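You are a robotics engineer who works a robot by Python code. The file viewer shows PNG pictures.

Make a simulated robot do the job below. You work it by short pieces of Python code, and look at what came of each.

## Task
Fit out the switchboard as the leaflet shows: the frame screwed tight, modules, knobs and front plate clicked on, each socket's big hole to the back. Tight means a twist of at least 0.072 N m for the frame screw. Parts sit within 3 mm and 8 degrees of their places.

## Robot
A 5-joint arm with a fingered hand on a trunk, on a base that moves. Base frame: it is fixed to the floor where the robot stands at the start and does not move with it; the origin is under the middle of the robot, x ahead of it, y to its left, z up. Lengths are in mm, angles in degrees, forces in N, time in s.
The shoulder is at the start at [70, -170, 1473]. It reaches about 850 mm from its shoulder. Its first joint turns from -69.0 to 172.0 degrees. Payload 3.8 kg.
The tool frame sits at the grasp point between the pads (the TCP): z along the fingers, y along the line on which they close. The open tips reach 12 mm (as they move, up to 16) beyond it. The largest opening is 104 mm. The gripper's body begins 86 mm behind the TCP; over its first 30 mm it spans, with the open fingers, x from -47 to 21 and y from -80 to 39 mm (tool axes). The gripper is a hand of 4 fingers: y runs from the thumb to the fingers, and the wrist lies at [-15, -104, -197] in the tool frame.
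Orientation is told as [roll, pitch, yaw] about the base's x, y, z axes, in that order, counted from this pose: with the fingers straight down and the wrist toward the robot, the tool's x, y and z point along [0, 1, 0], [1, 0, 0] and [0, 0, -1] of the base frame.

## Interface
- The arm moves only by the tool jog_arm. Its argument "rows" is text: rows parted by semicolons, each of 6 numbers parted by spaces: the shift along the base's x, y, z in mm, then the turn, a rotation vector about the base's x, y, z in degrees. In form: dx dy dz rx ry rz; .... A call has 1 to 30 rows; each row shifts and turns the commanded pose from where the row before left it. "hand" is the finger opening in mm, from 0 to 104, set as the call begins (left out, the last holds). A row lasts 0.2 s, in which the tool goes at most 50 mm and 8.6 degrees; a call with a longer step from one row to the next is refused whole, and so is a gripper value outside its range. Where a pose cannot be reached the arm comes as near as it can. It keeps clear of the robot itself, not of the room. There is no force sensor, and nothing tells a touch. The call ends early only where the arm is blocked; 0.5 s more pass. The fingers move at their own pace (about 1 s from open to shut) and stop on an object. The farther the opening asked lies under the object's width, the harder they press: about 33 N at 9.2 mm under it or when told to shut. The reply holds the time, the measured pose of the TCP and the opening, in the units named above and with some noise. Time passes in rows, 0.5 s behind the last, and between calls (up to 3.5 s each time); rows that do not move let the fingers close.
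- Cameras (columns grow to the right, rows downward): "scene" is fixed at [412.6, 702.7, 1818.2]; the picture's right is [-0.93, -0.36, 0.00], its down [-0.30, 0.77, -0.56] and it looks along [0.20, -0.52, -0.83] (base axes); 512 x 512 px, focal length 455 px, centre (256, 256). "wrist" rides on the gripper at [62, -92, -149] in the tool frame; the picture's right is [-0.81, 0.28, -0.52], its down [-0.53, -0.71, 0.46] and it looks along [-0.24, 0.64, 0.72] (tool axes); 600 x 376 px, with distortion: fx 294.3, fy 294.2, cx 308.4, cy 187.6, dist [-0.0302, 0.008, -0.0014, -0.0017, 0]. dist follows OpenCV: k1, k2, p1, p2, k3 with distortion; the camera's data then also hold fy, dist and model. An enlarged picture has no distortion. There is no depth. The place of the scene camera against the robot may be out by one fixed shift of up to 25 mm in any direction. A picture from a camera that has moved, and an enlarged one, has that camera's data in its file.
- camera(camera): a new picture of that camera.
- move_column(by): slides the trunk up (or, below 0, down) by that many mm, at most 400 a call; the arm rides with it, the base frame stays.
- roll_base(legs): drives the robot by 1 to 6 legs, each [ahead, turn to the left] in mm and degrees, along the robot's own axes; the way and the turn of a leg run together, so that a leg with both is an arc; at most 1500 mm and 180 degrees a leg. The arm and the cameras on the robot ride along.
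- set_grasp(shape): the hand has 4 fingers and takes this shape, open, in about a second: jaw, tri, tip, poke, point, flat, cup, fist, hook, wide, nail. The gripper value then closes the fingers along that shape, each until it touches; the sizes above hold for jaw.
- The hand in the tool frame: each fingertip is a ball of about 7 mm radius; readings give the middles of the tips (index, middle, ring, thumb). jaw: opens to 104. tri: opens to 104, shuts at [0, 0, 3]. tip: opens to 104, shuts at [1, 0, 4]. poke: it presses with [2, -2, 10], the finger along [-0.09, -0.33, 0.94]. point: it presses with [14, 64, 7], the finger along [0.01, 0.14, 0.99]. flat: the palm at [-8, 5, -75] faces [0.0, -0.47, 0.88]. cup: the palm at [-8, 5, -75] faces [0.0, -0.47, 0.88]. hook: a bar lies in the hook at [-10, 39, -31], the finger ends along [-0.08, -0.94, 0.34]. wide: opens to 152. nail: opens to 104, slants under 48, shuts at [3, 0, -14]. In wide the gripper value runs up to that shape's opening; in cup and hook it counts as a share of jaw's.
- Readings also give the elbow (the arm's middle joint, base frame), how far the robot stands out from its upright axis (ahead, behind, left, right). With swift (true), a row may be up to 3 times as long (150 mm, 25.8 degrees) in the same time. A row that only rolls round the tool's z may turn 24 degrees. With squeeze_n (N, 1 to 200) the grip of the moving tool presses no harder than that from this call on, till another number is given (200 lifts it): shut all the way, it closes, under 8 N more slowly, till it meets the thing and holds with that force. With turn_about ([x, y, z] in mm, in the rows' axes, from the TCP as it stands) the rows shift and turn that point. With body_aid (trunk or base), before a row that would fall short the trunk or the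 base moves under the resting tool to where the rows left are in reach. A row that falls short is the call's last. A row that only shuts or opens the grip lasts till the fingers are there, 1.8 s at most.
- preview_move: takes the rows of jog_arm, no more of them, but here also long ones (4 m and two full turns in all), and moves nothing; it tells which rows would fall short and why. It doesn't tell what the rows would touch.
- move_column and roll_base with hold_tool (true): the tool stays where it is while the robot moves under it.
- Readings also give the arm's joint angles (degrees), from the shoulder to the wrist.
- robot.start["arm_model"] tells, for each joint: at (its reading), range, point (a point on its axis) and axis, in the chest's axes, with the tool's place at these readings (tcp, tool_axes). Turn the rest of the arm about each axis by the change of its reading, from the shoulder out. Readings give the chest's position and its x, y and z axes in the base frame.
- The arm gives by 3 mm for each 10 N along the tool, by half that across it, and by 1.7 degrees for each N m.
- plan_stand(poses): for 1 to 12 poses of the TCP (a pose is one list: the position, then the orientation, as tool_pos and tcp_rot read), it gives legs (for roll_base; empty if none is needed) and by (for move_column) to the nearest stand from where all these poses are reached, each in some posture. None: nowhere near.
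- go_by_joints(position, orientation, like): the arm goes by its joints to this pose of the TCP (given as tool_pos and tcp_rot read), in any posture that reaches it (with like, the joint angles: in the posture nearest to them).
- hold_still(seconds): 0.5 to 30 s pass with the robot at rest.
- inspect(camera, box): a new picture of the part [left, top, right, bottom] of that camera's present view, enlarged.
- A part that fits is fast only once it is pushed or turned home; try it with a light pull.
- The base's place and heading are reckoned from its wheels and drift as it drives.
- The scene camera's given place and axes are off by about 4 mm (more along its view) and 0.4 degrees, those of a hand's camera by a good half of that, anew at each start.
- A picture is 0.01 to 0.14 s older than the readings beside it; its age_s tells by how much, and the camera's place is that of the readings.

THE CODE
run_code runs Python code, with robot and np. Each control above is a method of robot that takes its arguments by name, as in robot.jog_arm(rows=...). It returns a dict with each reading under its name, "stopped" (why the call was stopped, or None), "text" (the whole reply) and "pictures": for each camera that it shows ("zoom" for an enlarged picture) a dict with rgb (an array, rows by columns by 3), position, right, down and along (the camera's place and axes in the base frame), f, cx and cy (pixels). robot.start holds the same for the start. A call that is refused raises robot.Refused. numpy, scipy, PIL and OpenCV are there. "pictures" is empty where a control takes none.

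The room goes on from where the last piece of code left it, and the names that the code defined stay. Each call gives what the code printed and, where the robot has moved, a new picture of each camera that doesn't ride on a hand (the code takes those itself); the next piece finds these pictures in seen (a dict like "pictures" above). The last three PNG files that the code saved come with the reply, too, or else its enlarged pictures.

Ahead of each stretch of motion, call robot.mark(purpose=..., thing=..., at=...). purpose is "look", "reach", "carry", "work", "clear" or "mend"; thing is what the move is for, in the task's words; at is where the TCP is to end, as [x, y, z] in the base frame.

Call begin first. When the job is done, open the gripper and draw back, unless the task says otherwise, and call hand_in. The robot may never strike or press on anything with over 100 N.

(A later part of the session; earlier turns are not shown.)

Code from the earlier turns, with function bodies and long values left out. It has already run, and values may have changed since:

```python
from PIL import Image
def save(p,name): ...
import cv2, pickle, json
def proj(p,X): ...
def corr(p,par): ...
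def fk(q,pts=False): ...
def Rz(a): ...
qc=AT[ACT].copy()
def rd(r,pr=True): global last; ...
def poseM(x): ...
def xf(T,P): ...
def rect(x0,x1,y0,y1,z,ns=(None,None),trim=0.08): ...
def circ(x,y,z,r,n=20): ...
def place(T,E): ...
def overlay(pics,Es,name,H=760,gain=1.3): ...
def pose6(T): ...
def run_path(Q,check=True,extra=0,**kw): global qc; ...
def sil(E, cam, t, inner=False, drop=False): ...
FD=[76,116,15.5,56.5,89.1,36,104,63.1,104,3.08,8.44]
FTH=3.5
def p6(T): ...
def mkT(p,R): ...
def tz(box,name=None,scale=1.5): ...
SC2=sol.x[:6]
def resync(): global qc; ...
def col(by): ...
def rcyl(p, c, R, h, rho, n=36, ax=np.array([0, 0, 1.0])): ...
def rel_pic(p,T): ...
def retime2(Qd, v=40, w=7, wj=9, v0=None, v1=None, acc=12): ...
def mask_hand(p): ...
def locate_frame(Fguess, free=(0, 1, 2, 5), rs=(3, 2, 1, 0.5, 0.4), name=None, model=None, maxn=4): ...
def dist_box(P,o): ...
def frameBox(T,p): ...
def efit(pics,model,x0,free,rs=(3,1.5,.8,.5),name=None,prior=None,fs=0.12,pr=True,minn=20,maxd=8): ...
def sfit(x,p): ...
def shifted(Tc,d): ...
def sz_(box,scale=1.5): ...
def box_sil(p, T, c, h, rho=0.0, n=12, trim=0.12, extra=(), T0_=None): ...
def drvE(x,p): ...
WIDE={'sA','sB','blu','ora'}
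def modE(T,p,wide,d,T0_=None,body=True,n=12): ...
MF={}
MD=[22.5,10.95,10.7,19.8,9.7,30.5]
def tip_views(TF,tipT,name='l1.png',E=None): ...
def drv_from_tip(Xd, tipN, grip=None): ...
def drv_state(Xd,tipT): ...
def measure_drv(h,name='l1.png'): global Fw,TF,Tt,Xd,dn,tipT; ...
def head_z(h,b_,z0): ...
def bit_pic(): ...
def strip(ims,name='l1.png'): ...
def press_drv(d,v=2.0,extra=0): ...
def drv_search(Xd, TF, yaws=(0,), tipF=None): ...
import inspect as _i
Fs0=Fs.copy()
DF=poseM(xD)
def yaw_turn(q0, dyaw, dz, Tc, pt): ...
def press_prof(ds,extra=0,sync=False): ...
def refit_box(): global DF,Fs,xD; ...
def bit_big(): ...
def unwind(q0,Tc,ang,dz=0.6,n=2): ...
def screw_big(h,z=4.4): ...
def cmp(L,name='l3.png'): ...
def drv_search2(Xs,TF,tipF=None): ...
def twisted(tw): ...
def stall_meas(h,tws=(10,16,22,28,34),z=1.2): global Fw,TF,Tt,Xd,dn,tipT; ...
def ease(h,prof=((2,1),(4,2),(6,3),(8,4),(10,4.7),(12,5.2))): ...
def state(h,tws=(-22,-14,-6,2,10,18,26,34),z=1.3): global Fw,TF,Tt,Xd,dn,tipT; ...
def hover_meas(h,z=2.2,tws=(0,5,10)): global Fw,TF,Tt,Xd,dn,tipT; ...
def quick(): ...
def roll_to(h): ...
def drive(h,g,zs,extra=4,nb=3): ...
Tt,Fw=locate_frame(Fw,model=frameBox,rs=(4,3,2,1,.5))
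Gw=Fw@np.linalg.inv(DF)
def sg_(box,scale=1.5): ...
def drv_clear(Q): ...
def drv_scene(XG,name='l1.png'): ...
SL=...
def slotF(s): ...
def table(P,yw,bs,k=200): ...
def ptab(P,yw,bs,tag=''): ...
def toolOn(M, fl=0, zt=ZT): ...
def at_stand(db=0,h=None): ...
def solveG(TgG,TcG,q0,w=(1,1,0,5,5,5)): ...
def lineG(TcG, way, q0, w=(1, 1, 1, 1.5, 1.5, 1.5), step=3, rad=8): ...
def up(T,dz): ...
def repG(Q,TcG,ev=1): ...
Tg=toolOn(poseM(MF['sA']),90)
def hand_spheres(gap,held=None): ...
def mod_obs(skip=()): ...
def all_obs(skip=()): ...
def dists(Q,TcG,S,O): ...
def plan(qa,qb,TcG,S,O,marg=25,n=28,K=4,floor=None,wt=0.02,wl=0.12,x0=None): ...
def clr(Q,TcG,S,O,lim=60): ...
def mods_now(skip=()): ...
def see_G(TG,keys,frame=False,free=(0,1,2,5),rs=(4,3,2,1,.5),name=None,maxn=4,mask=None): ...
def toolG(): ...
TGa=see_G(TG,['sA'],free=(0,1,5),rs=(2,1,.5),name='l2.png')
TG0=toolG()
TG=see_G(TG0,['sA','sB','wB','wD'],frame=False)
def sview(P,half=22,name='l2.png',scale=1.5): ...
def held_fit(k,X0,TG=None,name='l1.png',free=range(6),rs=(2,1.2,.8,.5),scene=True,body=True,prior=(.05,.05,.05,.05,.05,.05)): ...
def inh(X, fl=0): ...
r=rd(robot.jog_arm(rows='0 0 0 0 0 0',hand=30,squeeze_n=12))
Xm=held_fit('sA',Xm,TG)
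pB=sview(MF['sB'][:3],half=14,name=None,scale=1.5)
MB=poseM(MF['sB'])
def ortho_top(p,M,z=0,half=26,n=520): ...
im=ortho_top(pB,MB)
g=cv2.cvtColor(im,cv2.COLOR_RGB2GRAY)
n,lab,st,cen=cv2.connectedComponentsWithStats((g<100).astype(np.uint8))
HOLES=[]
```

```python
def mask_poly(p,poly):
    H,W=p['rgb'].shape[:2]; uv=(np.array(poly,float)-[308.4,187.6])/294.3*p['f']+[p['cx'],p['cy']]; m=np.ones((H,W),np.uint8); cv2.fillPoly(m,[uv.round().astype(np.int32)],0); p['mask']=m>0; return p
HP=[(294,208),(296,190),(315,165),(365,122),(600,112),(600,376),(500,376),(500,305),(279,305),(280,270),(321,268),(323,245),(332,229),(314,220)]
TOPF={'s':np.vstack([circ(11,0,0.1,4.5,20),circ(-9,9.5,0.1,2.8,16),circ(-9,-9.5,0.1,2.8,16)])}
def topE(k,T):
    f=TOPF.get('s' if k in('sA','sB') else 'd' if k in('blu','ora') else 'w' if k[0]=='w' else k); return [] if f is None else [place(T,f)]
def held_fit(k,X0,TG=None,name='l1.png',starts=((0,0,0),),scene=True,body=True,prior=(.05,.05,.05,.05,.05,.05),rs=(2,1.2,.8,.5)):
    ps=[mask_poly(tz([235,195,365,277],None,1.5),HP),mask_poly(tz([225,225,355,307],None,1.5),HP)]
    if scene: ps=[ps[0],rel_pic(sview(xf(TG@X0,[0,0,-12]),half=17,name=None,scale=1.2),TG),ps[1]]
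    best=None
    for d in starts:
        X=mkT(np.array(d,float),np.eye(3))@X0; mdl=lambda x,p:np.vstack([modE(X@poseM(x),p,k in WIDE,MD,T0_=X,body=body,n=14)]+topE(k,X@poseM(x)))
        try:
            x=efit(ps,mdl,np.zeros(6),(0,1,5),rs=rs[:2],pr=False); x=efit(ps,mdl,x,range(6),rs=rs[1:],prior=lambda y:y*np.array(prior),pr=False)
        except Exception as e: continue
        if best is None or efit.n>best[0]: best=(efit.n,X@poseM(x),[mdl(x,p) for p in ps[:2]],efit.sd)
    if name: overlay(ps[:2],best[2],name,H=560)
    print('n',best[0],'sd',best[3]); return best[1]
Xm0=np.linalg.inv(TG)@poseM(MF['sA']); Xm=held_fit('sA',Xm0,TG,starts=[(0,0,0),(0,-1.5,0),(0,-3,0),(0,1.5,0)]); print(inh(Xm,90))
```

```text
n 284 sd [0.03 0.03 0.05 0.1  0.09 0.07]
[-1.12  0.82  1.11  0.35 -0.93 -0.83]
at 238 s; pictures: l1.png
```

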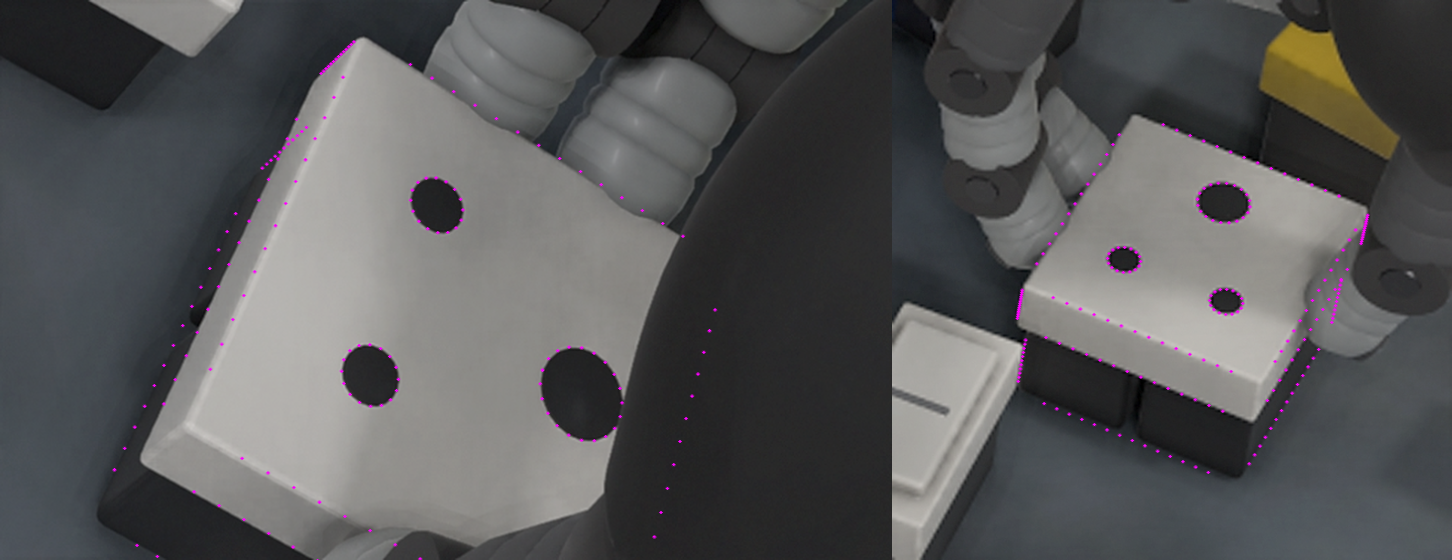

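```python
def held_spheres(k,X):
    ys=(-11,11) if k in WIDE else (0,); return [np.r_[xf(X,[x,y,z]),12.5] for x in(-11,11) for y in ys for z in(-8,-19)]
def goal_tool(s,X,dz=0,dxy=(0,0),fl=0): return DF@mkT(np.array([dxy[0],dxy[1],dz]),np.eye(3))@slotF(s)@mkT(np.zeros(3),Rz(fl))@np.linalg.inv(X)
resync(); TcG=TG@np.linalg.inv(fk(qc))
Tg=goal_tool('B3',Xm); print(pose6(Tg))
for db in(280,300,310,320,340):
    q,e=solveG(Tg,shifted(TcG,db),np.array([-53,71,85,3,72.])); print(db,q.round(1),e.round(1))
db=305; qP,e=solveG(Tg,shifted(TcG,db),np.array([-53,71,85,3,72.])); lift=e[2]+36; print(lift)
TcU=up(TcG,lift); S=hand_spheres(44,held_spheres('sA',Xm)); O=all_obs(skip=('sA',))
Qb=plan(qc,qP,TcU,S,O,marg=15); repG(Qb,TcU,8); clr(Qb,TcU,S,O)
for b in range(0,db+1,30): clr([qP],shifted(TcU,b),S,O,30)
```

```text
[29.75 -6.99 10.37  0.93  0.34 87.79]
280 [-53.1  78.6  86.8   3.4  80.4] [  0.   -0.  -23.3   0.    0.    0. ]
300 [-53.1  75.1  85.7   4.5  76.9] [ 0.  -0.  -9.5  0.   0.   0. ]
310 [-53.1  73.5  85.    5.2  75.2] [-0.  -0.  -2.8  0.  -0.   0. ]
320 [-53.1  71.8  84.3   5.9  73.6] [-0.  -0.   3.8  0.  -0.   0. ]
340 [-53.1  68.6  82.6   7.5  70.4] [-0.  -0.  16.6  0.  -0.   0. ]
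29.854510609546992
[-26.  41. 103. -77. 100.] [ -34. -304.   14.] [ 0.  -0.1  7.4]
[-30.  45. 104. -70.  98.] [ -22. -309.   20.] [-0.4 -1.3 16.2]
[-34.  49. 104. -62.  95.] [ -18. -310.   23.] [-0.5 -1.7 25.2]
[-38.  52. 103. -54.  93.] [ -16. -307.   24.] [ 0.  -1.7 34.1]
[-41.  55. 102. -45.  90.] [ -15. -306.   24.] [ 0.5 -1.5 42.7]
[-43.  58. 101. -37.  87.] [ -13. -306.   25.] [ 0.4 -1.3 51.2]
[-46.  62.  99. -28.  85.] [  -9. -308.   28.] [ 0.1 -0.9 59.4]
[-48.  65.  96. -20.  83.] [  -3. -309.   31.] [ 0.2 -0.5 67.2]
[-50.  68.  93. -12.  80.] [   5. -309.   35.] [ 0.5 -0.3 74.5]
[-52.  71.  89.  -3.  78.] [  14. -310.   41.] [ 0.7 -0.  81.3]
[-53.  74.  85.   5.  76.] [  25. -312.   48.] [ 0.9  0.3 87.8]
[-53.  74.  85.   5.  76.] [  25. -312.   48.] [ 0.9  0.3 87.8]
{'table': 28, 'sB': 46, 'wD': 59, 'wB': 12, 'wA': 31, 'grn': 20, 'yel': 18, 'blu': 20, 'ora': 50}
{'blu': 28}
{'blu': 28}
{'wD': 29}
{'wD': 28}
{}
{'box': 20}
{'box': 10}
{'box': 10}
{'box': 10}
{'box': 10}
{'box': 10}
at 238 s; pictures: none, as the robot has not moved
```

```python
lift=38; TcU=up(TcG,lift); Qb=plan(qc,qP,TcU,S,O,marg=18); clr(Qb,TcU,S,O,30)
robot.mark(purpose='carry',thing='first socket to its slot in the back row',at=xf(Gw,Tg[:3,3]).round(0).tolist())
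col(lift); run_path(retime2(Qb,v=40,w=8,v0=12,v1=10))
def roll(d):
    rd(robot.roll_base(legs=[[round(float(d),1),0]]))
    for _ in range(10): robot.camera(camera='wrist')
roll(db)
```

```text
{'wB': 16, 'grn': 27, 'yel': 23, 'blu': 27}
t 238.8 tcp [532.3, -168.7, 877.3] [0.3, 0.1, -6.9] gap 40.1 q [-25.8  41.2 102.8 -77.4 100.3] base [2.7, -316.3, 75.1] chest [3.6, -317.2, 1417.7]  
t 241.7 tcp [586.4, -188.6, 908.0] [1.1, -0.1, 73.4] gap 39.2 q [-52.9  73.8  85.5   4.4  75.7] base [2.7, -316.3, 75.1] chest [3.6, -317.2, 1419.5]  
   cmd [ 586.79 -188.71  911.02    1.22    0.07   73.6 ] dq [ 0.2  -0.5   0.14 -0.42 -0.39]
t 243.6 tcp [666.3, 109.2, 908.7] [1.2, 0.4, 73.6] gap 39.2 q [-53.   74.1  85.6   4.3  76.1] base [79.2, -23.7, 75.2] chest [84.9, -19.7, 1419.0]
at 244 s; pictures: scene
```

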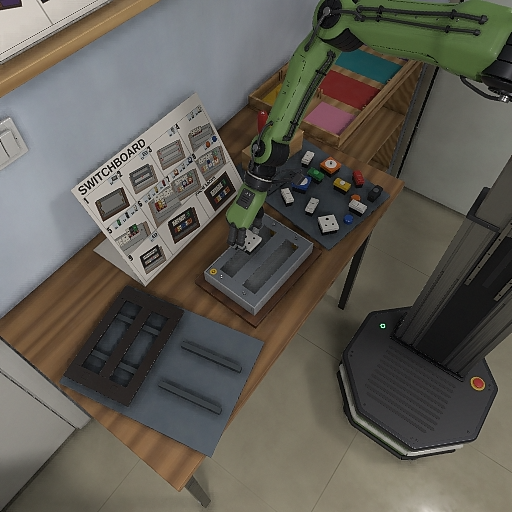

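```python
Tt,Fw=locate_frame(Fw,model=frameBox,rs=(5,4,3,2,1,.5),name='l3.png'); TF=np.linalg.inv(Fw)@Tt; TG=DF@TF; Gw=Fw@np.linalg.inv(DF)
Xm=held_fit('sA',Xm,TG,starts=[(0,0,0),(0,-1,0),(1,0,0),(-1,0,0)]); print(inh(Xm,90)); print(p6(TF@Xm),p6(slotF('B3')))
tz([130,110,430,330],'l2.png',1.8)
```

```text
fit [ 3.57  0.24 -1.11  0.    0.    0.03] n 203 inl 195 rms 0.103 sd [0.02 0.04 0.05 0.01]
n 267 sd [0.02 0.02 0.04 0.12 0.06 0.06]
[-1.01  0.74  1.13  0.88 -1.02 -0.46]
[32.75  3.19 54.4   0.4  -0.15  0.29] [36.   0.  10.7  0.   0.   0. ]
at 244 s; pictures: l3.png, l1.png, l2.png
```

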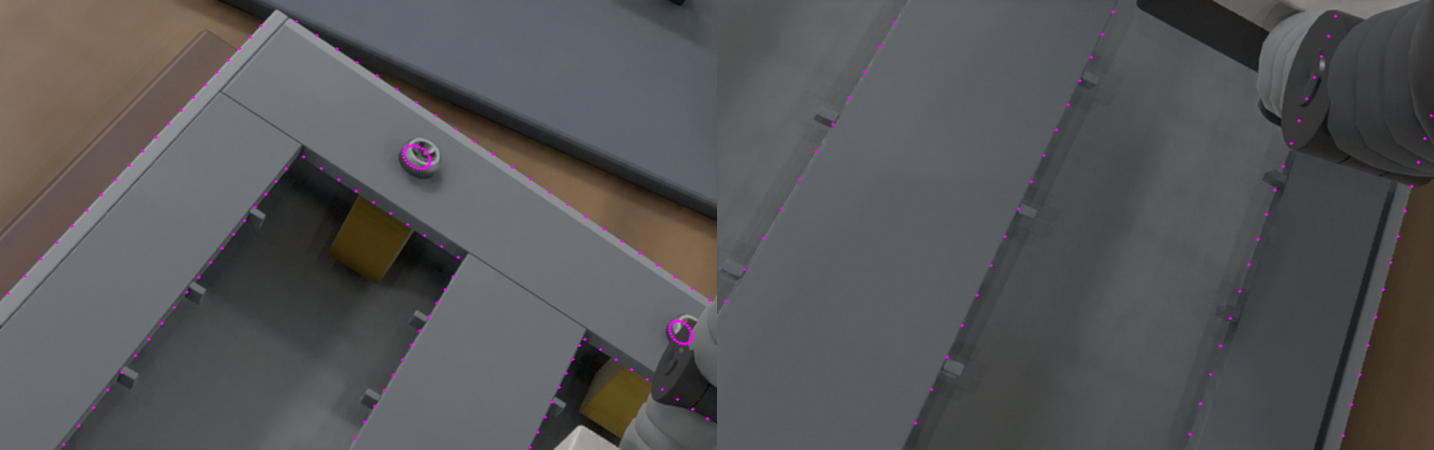

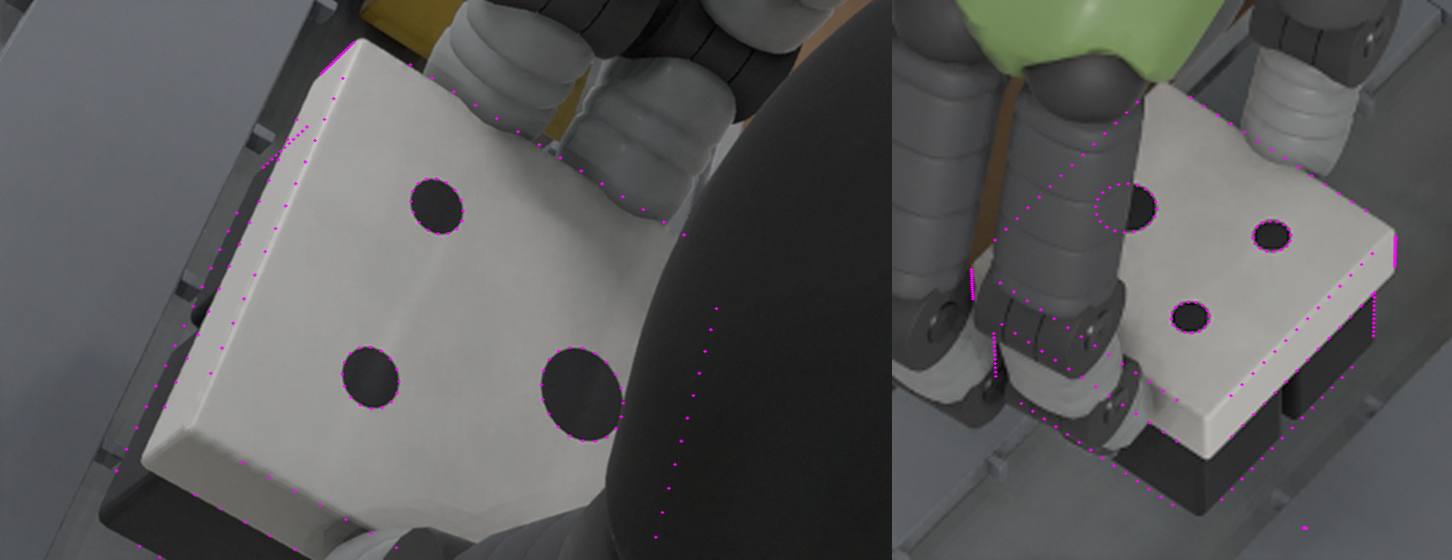

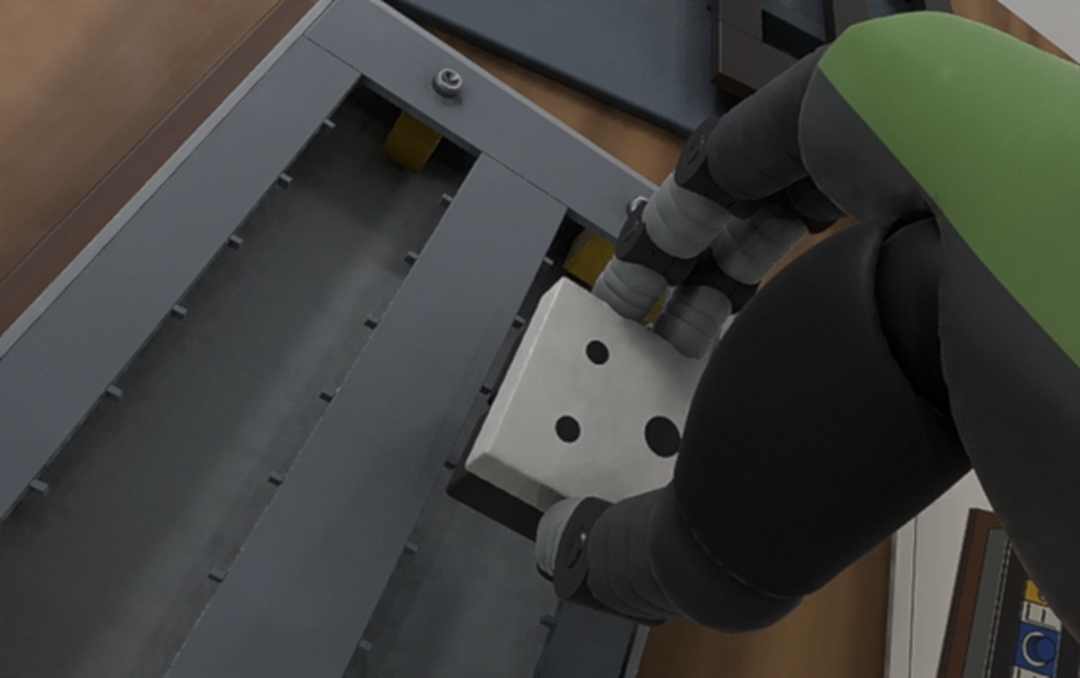

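```python
def modE2(T,p,wide,d,T0_,rho=0.8,n=14,body=True):
    l,w,hc,bl,bw,H=d; W=w+(11.25 if wide else 0)
    E=[box_sil(p,T,np.array([0,0,-hc/2]),[l,W,hc/2],rho,n=n,T0_=T0_)]
    if body:
        for yc in((-11.25,11.25) if wide else (0,)):
            Eb=box_sil(p,T,np.array([0,yc,-(hc+H)/2]),[bl,bw,(H-hc)/2],rho,n=n,T0_=T0_)
            E0=box_sil(p,T0_,np.array([0,yc,-(10.7+30.5)/2]),[19.5,9.5,9.9],rho,n=n,T0_=T0_); L=xf(np.linalg.inv(T0_),E0[:,:3]); c=xf(np.linalg.inv(T0_),p['position'])
            hid=np.zeros(len(L),bool)
            for t in np.linspace(0.003,0.25,60):
                Pq=L+(c-L)/np.linalg.norm(c-L,axis=1)[:,None]*t*200
                hid|=dist_box(Pq,([0,0,-5.35],[22.5,W,5.35],0))<0.8
                if wide: hid|=dist_box(Pq,([0,-yc,-20.6],[19.5,9.5,9.9],0))<0.8
            Eb[hid]=np.r_[p['position']-1e3*np.array(p['along']),1,0,0]; E.append(Eb)
    return np.vstack(E)
ps=[mask_poly(tz([235,195,365,277],None,1.5),HP),rel_pic(sview(xf(TG@Xm,[0,0,-12]),half=17,name=None,scale=1.2),TG),mask_poly(tz([225,225,355,307],None,1.5),HP)]
m=np.ones(ps[1]['rgb'].shape[:2],np.uint8); sc=m.shape[0]/560; cv2.fillPoly(m,[(np.array([(0,0),(450,0),(445,180),(350,160),(262,90),(245,330),(262,440),(200,460),(0,440)])*sc).astype(np.int32)],0); ps[1]['mask']=m>0
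mdl=lambda x,p:np.vstack([modE2(Xm@poseM(x[:6]),p,True,x[6:12],Xm)]+topE('sA',Xm@poseM(x[:6])))
x=efit(ps,mdl,np.r_[np.zeros(6),22.5,10.95,10.7,19.5,9.5,30.5],range(12),rs=(1,.6,.4),prior=lambda y:np.r_[y[:6]*.02,(y[6:]-[22.5,10.95,10.7,19.5,9.5,30.5])*.1])
overlay(ps[:2],[mdl(x,p) for p in ps[:2]],'l1.png',H=600,gain=1.8); print(inh(Xm@poseM(x[:6]),90))
# the untouched socket, upright on the mat, gives a second check of the shape
pB=sview(MF['sB'][:3]-[0,0,12],half=17,name=None,scale=1.3); mdlB=lambda x,p:np.vstack([modE2(MB@poseM(x[:6]),p,True,x[6:12],MB)]+topE('sB',MB@poseM(x[:6])))
xB=efit([pB],mdlB,np.r_[np.zeros(6),x[6:]],[0,1,5,6,7,8,9,10,11],rs=(1,.6,.4),prior=lambda y:(y[6:]-x[6:])*.2); overlay([pB],[mdlB(xB,pB)],'l2.png',H=600,gain=1.8)
```

```text
fit [-0.01 -0.03  0.02 -0.49  0.11 -0.01 22.51 10.93 11.09 16.81  7.08 36.58] n 313 inl 260 rms 0.054 sd [0.03 0.03 0.05 0.18 0.21 0.07 0.04 0.04 0.09 0.15 0.12 0.26]
[-1.03  0.71  1.15  0.38 -0.91 -0.46]
fit [ 0.03 -0.18  0.    0.    0.    0.13 22.54 10.95 11.13 14.76  7.26 37.25] n 176 inl 145 rms 0.066 sd [0.03 0.02 0.09 0.04 0.02 0.09 0.16 0.08 0.23]
at 244 s; pictures: l1.png, l2.png
```

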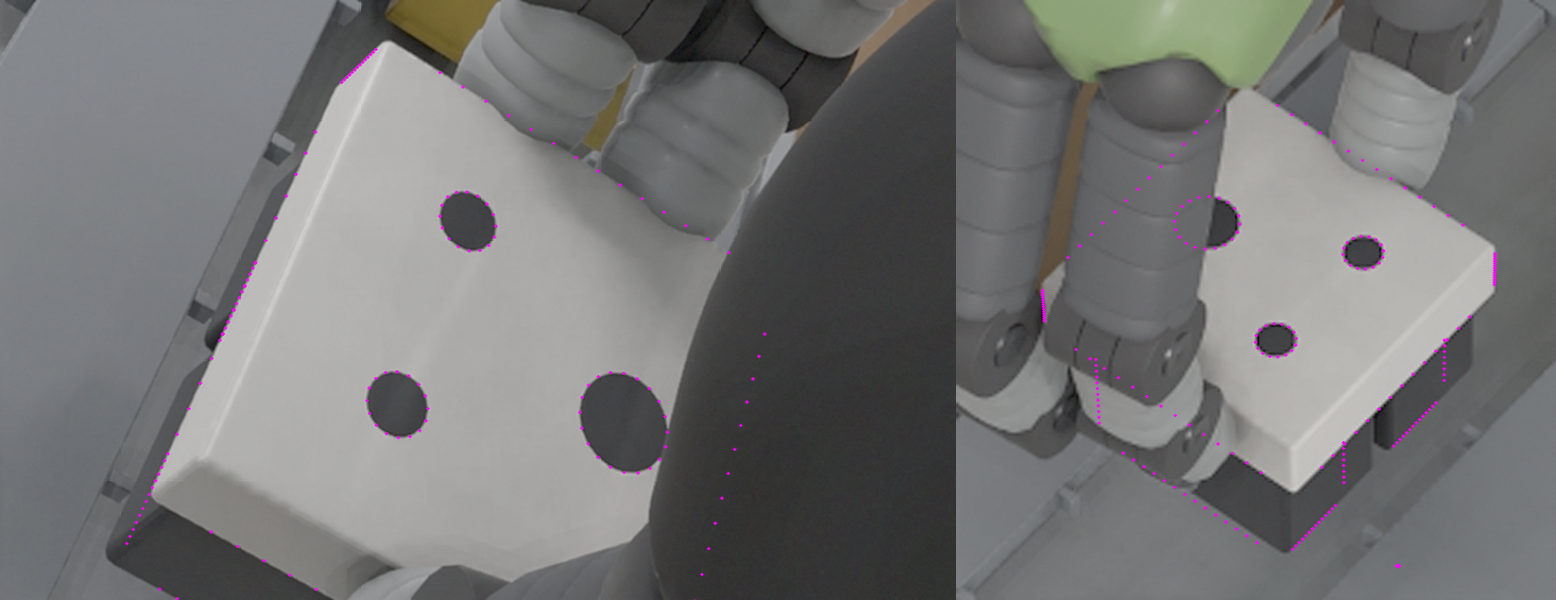

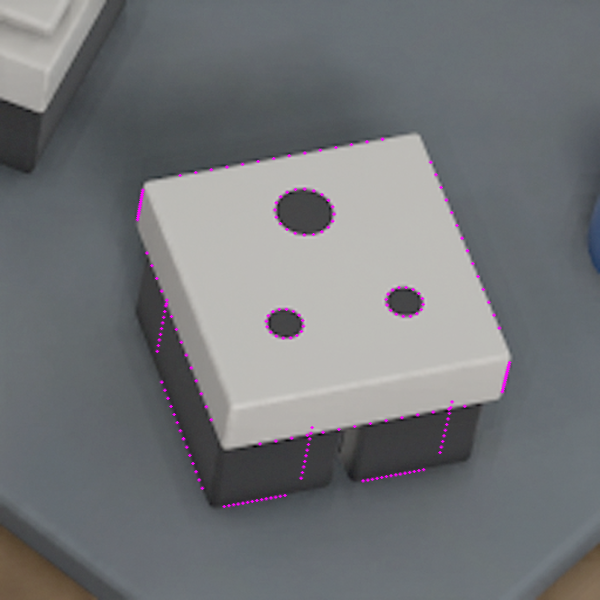

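```python
for H_ in(30,31):
    x=efit(ps,mdl,np.r_[np.zeros(6),22.5,10.95,11,19.7,9.7,H_],range(11),rs=(.8,.6,.4),prior=lambda y:np.r_[y[:6]*.02,(y[6:]-[22.5,10.95,11,19.7,9.7,H_])*.5])
    xB=efit([pB],mdlB,np.r_[np.zeros(6),22.5,10.95,11,19.7,9.7,H_],[0,1,5,6,7,8,9,10],rs=(.8,.6,.4),prior=lambda y:(y[6:]-[22.5,10.95,11,19.7,9.7,H_])*.5)
overlay(ps[:2],[mdl(x,p) for p in ps[:2]],'l1.png',H=600,gain=1.8); overlay([pB],[mdlB(xB,pB)],'l2.png',H=600,gain=1.8)
```

```text
fit [-0.01 -0.03  0.02 -0.32  0.16  0.01 22.5  10.95 11.08 18.25  9.73 30.  ] n 310 inl 255 rms 0.052 sd [0.03 0.02 0.05 0.17 0.2  0.06 0.04 0.04 0.08 0.1  0.08]
fit [ 0.02 -0.18  0.    0.    0.    0.13 22.54 10.95 11.12 19.7   9.72 30.  ] n 178 inl 146 rms 0.065 sd [0.03 0.02 0.09 0.04 0.02 0.08 0.12 0.07]
fit [-0.01 -0.03  0.02 -0.35  0.14  0.   22.5  10.94 11.08 18.04  9.33 31.  ] n 312 inl 255 rms 0.053 sd [0.03 0.02 0.05 0.18 0.2  0.06 0.04 0.04 0.08 0.1  0.08]
fit [ 0.03 -0.19  0.    0.    0.    0.17 22.53 10.95 11.15 19.04 10.04 31.  ] n 190 inl 154 rms 0.065 sd [0.03 0.02 0.09 0.04 0.02 0.09 0.06 0.08]
at 244 s; pictures: l1.png, l2.png
```

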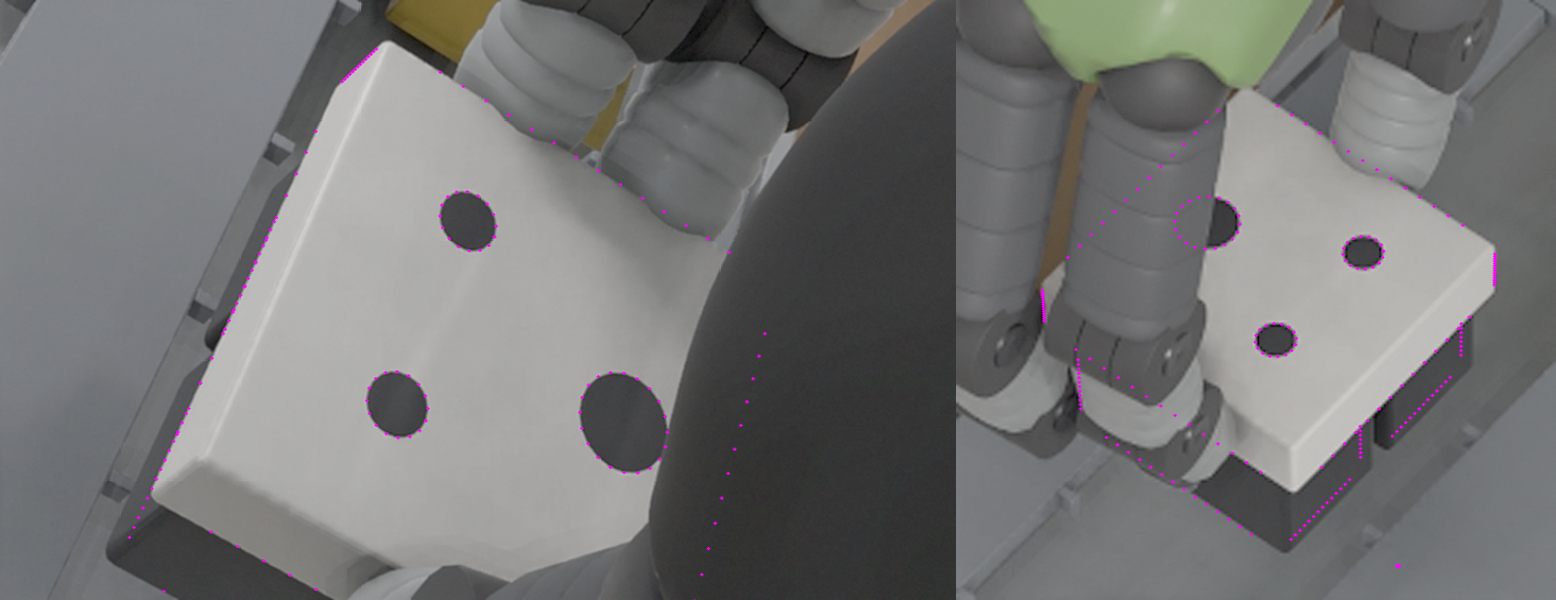

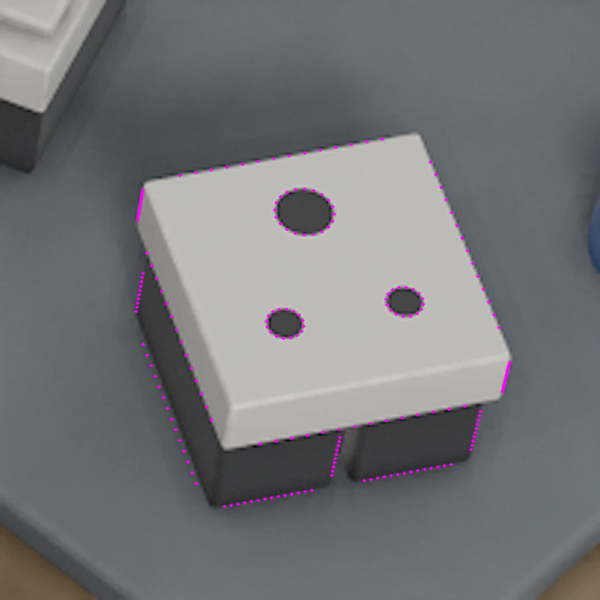

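```python
MD=[22.5,10.95,11.0,19.7,9.7,30.0]
def modE(T,p,wide,d,T0_=None,body=True,n=12):
    l,w,hc,bl,bw,H=d; W=w+(11.25 if wide else 0); T0_=T if T0_ is None else T0_; rho=.8
    E=[box_sil(p,T,np.array([0,0,-hc/2]),[l,W,hc/2],rho,n=n,T0_=T0_)]
    if body:
        for yc in((-11.25,11.25) if wide else (0,)):
            c0=np.array([0,yc,-(hc+H)/2]); h0=[bl,bw,(H-hc)/2]; Eb=box_sil(p,T,c0,h0,rho,n=n,T0_=T0_); key=(id(p),yc,T0_.tobytes(),n)
            if key not in modE.c:
                E0=box_sil(p,T0_,c0,h0,rho,n=n,T0_=T0_); L=xf(np.linalg.inv(T0_),E0[:,:3]); c=xf(np.linalg.inv(T0_),p['position']); u=(c-L)/np.linalg.norm(c-L,axis=1)[:,None]
                Pq=(L[None]+np.linspace(.5,60,50)[:,None,None]*u[None]).reshape(-1,3); hid=dist_box(Pq,([0,0,-hc/2],[l,W,hc/2],0))<1.3
                if wide: hid|=dist_box(Pq,([0,-yc,c0[2]],h0,0))<0.8
                if len(modE.c)>200: modE.c.clear()
                modE.c[key]=hid.reshape(50,-1).any(0)
            Eb[modE.c[key]]=np.r_[p['position']-1e3*np.array(p['along']),1,0,0]; E.append(Eb)
    return np.vstack(E)
modE.c={}
def slotF(s): return poseM([SL[s][0],90-22.5*SL[s][1],11.0,0,0,0])
def frameIn(T,p):
    W,L,a,b_,l,hx,hy,rx,ry,hr,rr=FD; cam=xf(np.linalg.inv(T),p['position'])
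    E=np.vstack([sil(rect(a,b_,-l,l,0,(14,40),.03),cam,FTH,True),sil(rect(-b_,-a,-l,l,0,(14,40),.03),cam,FTH,True),circ(rx,ry,0,rr,30)])
    return place(T,E)
def look_place(k,starts=((0,0,0),),rs=(3,2,1,.5),body=True):
    global Tt,Fw,TF,TG,Gw,Xm
    Tt,Fw=locate_frame(Fw,model=frameBox,rs=rs); TF=np.linalg.inv(Fw)@Tt; TG=DF@TF; Gw=Fw@np.linalg.inv(DF)
    Xm=held_fit(k,Xm,TG,starts=starts,body=body,rs=(1.5,1,.6,.4)); M=TF@Xm; print('in hand',inh(Xm,FL_),'\nmodule',p6(M),'foot',xf(M,[0,0,-30]))
    return M
FL_=90; M=look_place('sA')
def align(s,dxy=(0,0),fl=0,n=2):
    resync(); TcG=TG@np.linalg.inv(fk(qc)); Tg=goal_tool(s,Xm,dxy=dxy,fl=fl); q,e=solveG(Tg,TcG,qc); print('left for trunk',e.round(2),'dq',(q-qc).round(2)); assert np.abs(e[[0,1,3,4,5]]).max()<.05
    run_path(qc+np.outer(np.linspace(0,1,n+1),q-qc)); return e[2]
dz=align('B3'); col(dz+22.5); M=look_place('sA')
```

```text
fit [-0.02  0.   -0.01  0.    0.    0.  ] n 188 inl 178 rms 0.113 sd [0.01 0.03 0.05 0.01]
n 246 sd [0.02 0.02 0.03 0.1  0.11 0.06]
in hand [-1.03  0.72  1.12  0.47 -0.75 -0.49] 
module [32.75  3.16 54.4  -0.01  0.12  0.25] foot [32.69  3.15 24.4 ]
left for trunk [  0.    -0.   -41.64   0.     0.     0.  ] dq [ 0.08 -0.47 -0.63  0.37 -0.34]
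t 244.6 tcp [667.3, 102.3, 908.1] [1.1, 0.0, 73.5] gap 39.2 q [-52.8  73.5  84.7   5.1  75.5] base [79.1, -23.9, 75.2] chest [84.2, -24.0, 1418.7]  
   cmd [668.29 103.79 907.84   1.     0.05  73.29] dq [ 0.12 -0.13 -0.27  0.43 -0.26]
t 245.6 tcp [667.6, 102.9, 888.6] [1.0, -0.2, 73.5] gap 39.2 q [-52.8  73.5  84.7   5.   75.4] base [79.1, -23.9, 75.2] chest [83.6, -25.4, 1400.0]  
fit [-0.39  0.46  0.39  0.    0.   -0.03] n 166 inl 160 rms 0.091 sd [0.01 0.03 0.05 0.01]
n 236 sd [0.02 0.02 0.03 0.1  0.11 0.06]
in hand [-1.04  0.72  1.1   0.45 -0.74 -0.54] 
module [35.98 -2.61 35.1   0.41  0.07  0.16] foot [35.95 -2.4   5.1 ]
at 246 s; pictures: scene, l1.png
```

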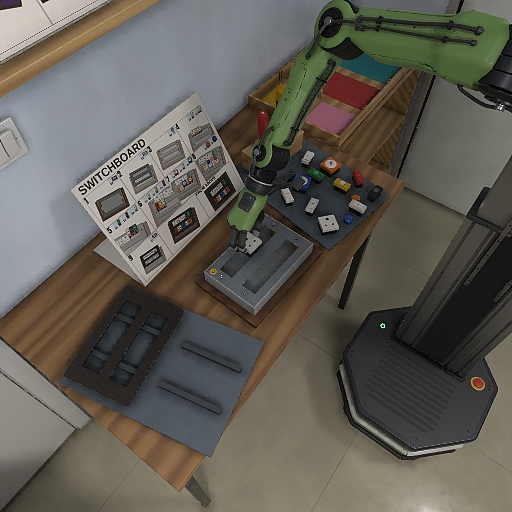

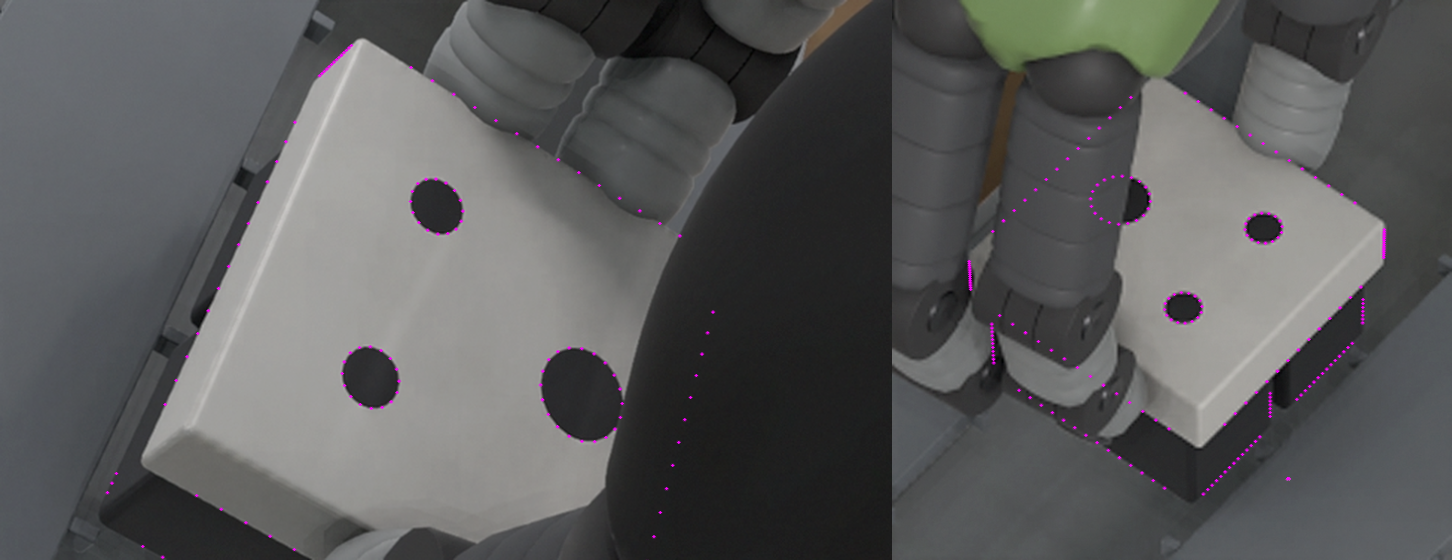

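```python
dz=align('B3'); M=look_place('sA'); print(dz)
```

```text
left for trunk [  0.    -0.   -26.69   0.     0.     0.  ] dq [-0.38  1.    0.48 -0.62  1.1 ]
t 246.3 tcp [667.0, 105.7, 892.1] [0.8, 0.3, 73.0] gap 39.2 q [-53.1  74.3  85.4   3.8  76.5] base [79.1, -23.9, 75.2] chest [83.9, -25.3, 1400.0]  
   cmd [669.68 104.77 891.7    0.85   0.31  73.35] dq [ 0.08 -0.2   0.22 -0.58 -0.  ]
fit [-0.58 -0.06  0.72  0.    0.   -0.03] n 190 inl 187 rms 0.101 sd [0.02 0.03 0.06 0.02]
n 242 sd [0.02 0.02 0.03 0.1  0.11 0.06]
in hand [-1.06  0.69  1.16  0.5  -0.86 -0.51] 
module [35.86  0.15 37.16  0.04 -0.37 -0.28] foot [36.05  0.17  7.16]
-26.693770782927515
at 246 s; pictures: scene, l1.png
```

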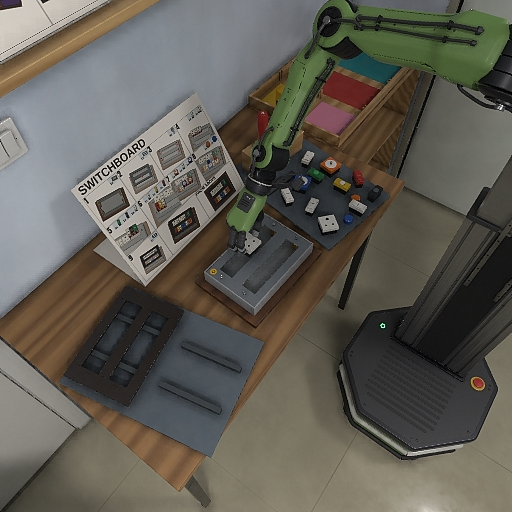

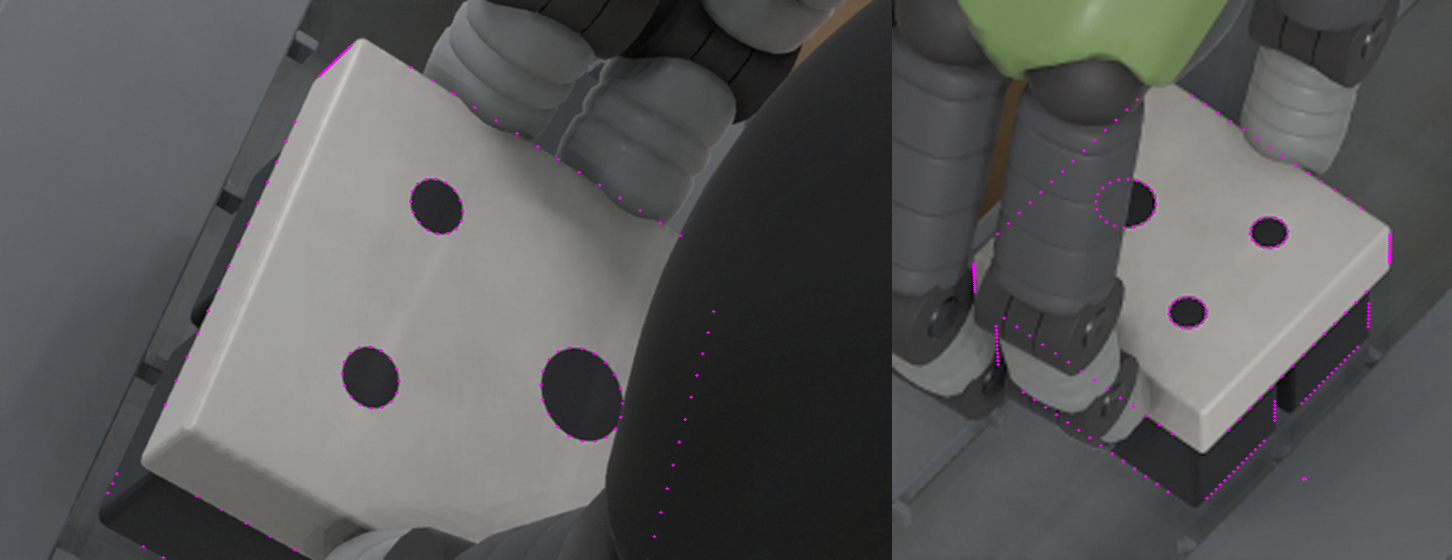

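```python
col(-15); M=look_place('sA')
```

```text
t 247.2 tcp [669.7, 105.7, 877.1] [0.7, 0.4, 73.0] gap 37.4 q [-53.1  74.4  85.4   3.9  76.6] base [79.1, -23.9, 75.2] chest [83.1, -24.4, 1386.2]  
fit [-0.58 -0.05  0.5   0.    0.    0.15] n 156 inl 152 rms 0.088 sd [0.02 0.03 0.04 0.01]
n 243 sd [0.02 0.02 0.04 0.1  0.14 0.07]
in hand [-1.09  0.92  1.53  0.18 -0.62 -0.61] 
module [36.38  0.19 23.36 -0.33 -0.04 -0.4 ] foot [36.4   0.02 -6.64]
at 247 s; pictures: scene, l1.png
```

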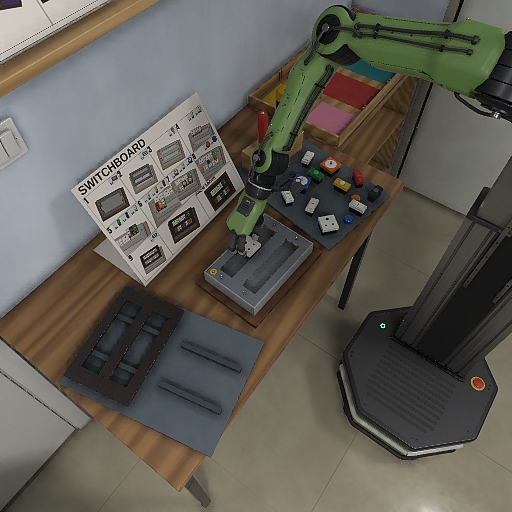

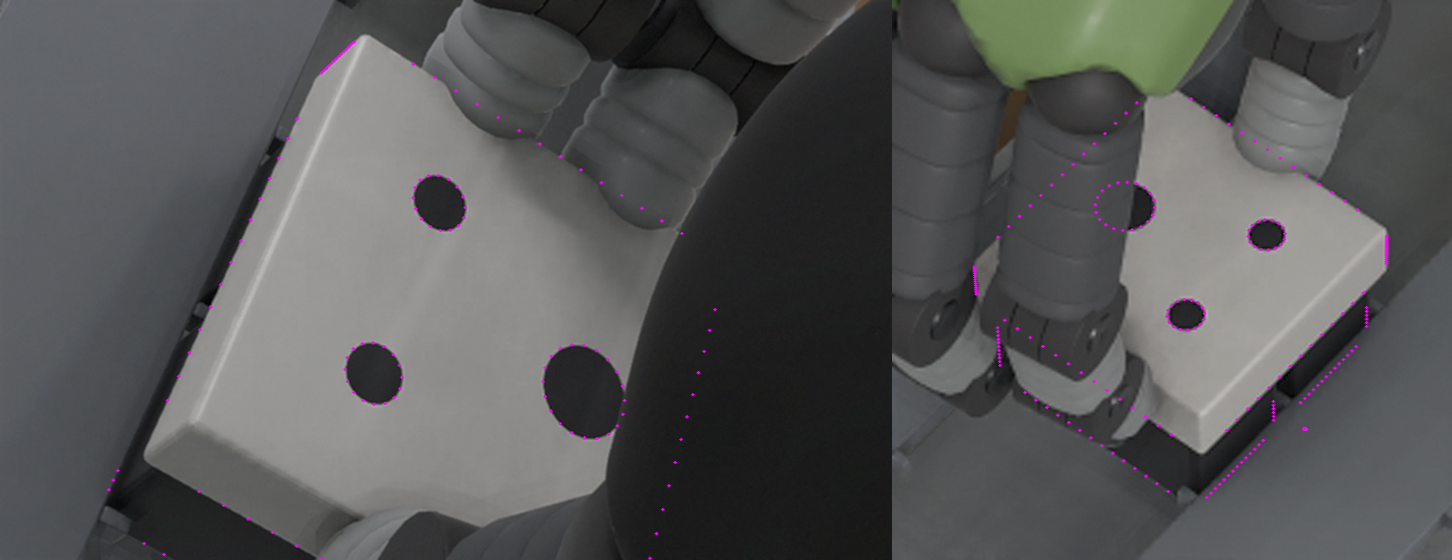

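```python
robot.mark(purpose='work',thing='first socket',at=xf(Gw,goal_tool('B3',Xm)[:3,3]).round(0).tolist())
col(-13.5); print(last['fingertips']); M=look_place('sA',starts=[(0,0,0),(0,0,-1.5),(0,0,-3)],body=False)
```

```text
t 248.1 tcp [668.4, 107.0, 865.8] [0.7, 0.4, 73.1] gap 37.7 q [-53.1  74.7  85.4   3.8  76.8] base [79.1, -23.9, 75.2] chest [81.2, -26.9, 1374.4]  
[[9.3, 25.7, 3.5], [-9.1, 25.3, 3.4], [-25.0, -3.5, -66.1], [0.5, -26.8, 2.7]]
fit [ 0.95 -1.28 -1.19  0.    0.   -0.07] n 160 inl 147 rms 0.096 sd [0.02 0.03 0.05 0.01]
n 190 sd [0.02 0.02 0.04 0.17 0.15 0.07]
in hand [-0.64  0.17  3.08  0.06  1.28 -0.22] 
module [36.46  0.16 13.46 -0.38  1.73 -0.  ] foot [ 35.56  -0.04 -16.53]
at 248 s; pictures: scene, l1.png
```

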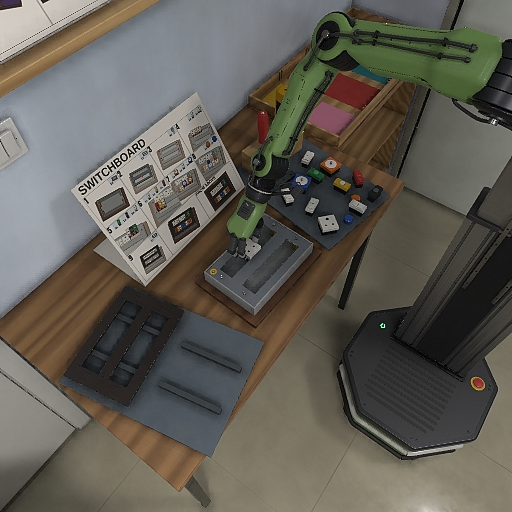

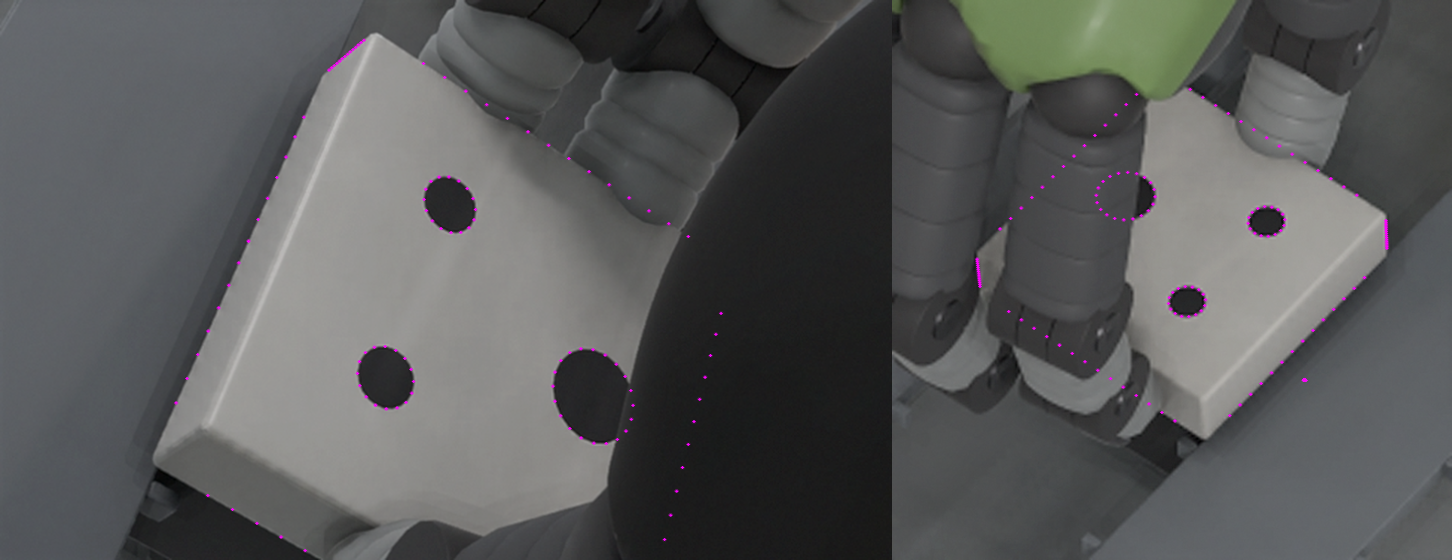

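```python
col(-3.5); print(last['fingertips']); M=look_place('sA',starts=[(0,0,0),(0,0,-1.5),(0,0,-3),(0,0,1.5)],body=False)
```

```text
t 248.7 tcp [668.8, 107.1, 862.4] [1.0, 0.4, 73.0] gap 38.0 q [-53.3  75.   85.3   4.3  77.4] base [79.1, -23.9, 75.2] chest [79.4, -26.0, 1368.3]  
[[9.8, 25.0, 4.2], [-9.1, 25.3, 3.4], [-25.0, -3.5, -66.1], [0.5, -26.8, 2.7]]
fit [ 0.1   2.47  0.63  0.    0.   -0.08] n 151 inl 142 rms 0.093 sd [0.02 0.03 0.05 0.02]
n 203 sd [0.02 0.02 0.04 0.16 0.15 0.07]
in hand [-0.92 -0.09  3.82  0.34 -0.88 -0.26] 
module [35.61  0.08 11.08 -0.25 -0.09  0.01] foot [ 35.66  -0.05 -18.92]
at 249 s; pictures: scene, l1.png
```

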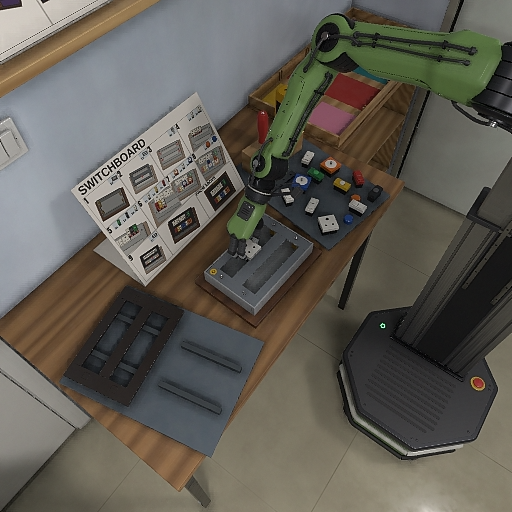

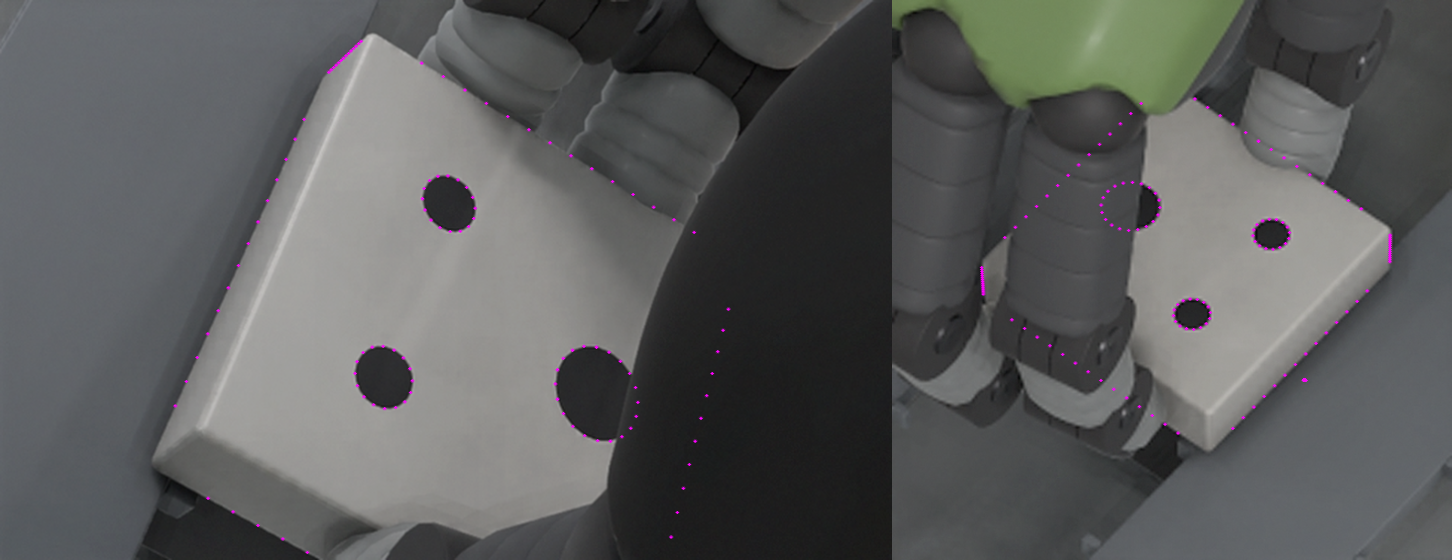

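```python
rd(robot.jog_arm(rows='0 0 0 0 0 0',squeeze_n=4)); col(7.5); M=look_place('sA',starts=[(0,0,0),(0,0,1.5),(0,0,3),(0,0,4.5),(0,0,6)],body=False); refit_box()
```

```text
t 249.4 tcp [668.4, 107.2, 860.3] [1.0, 0.4, 73.0] gap 38.6 q [-53.3  75.   85.3   4.2  77.2] base [79.1, -23.9, 75.2] chest [81.7, -25.6, 1368.0]  
t 250.2 tcp [668.2, 105.9, 866.2] [1.1, 0.6, 73.1] gap 38.2 q [-53.5  74.8  85.5   4.1  77.2] base [79.1, -23.9, 75.2] chest [83.9, -25.0, 1374.6]  
fit [ 0.17 -0.13  0.13  0.    0.   -0.01] n 126 inl 125 rms 0.090 sd [0.02 0.03 0.07 0.02]
n 177 sd [0.02 0.02 0.04 0.18 0.18 0.09]
in hand [-1.03  1.67 -0.34  1.25 -0.78  0.09] 
module [36.03 -0.69  9.71  0.39  0.05  0.33] foot [ 36.01  -0.48 -20.29]
fit [-7.36 -4.88  0.    0.    0.   -3.04] n 295 inl 284 rms 0.108 sd [0.01 0.02 0.01]
at 250 s; pictures: scene, l1.png
```

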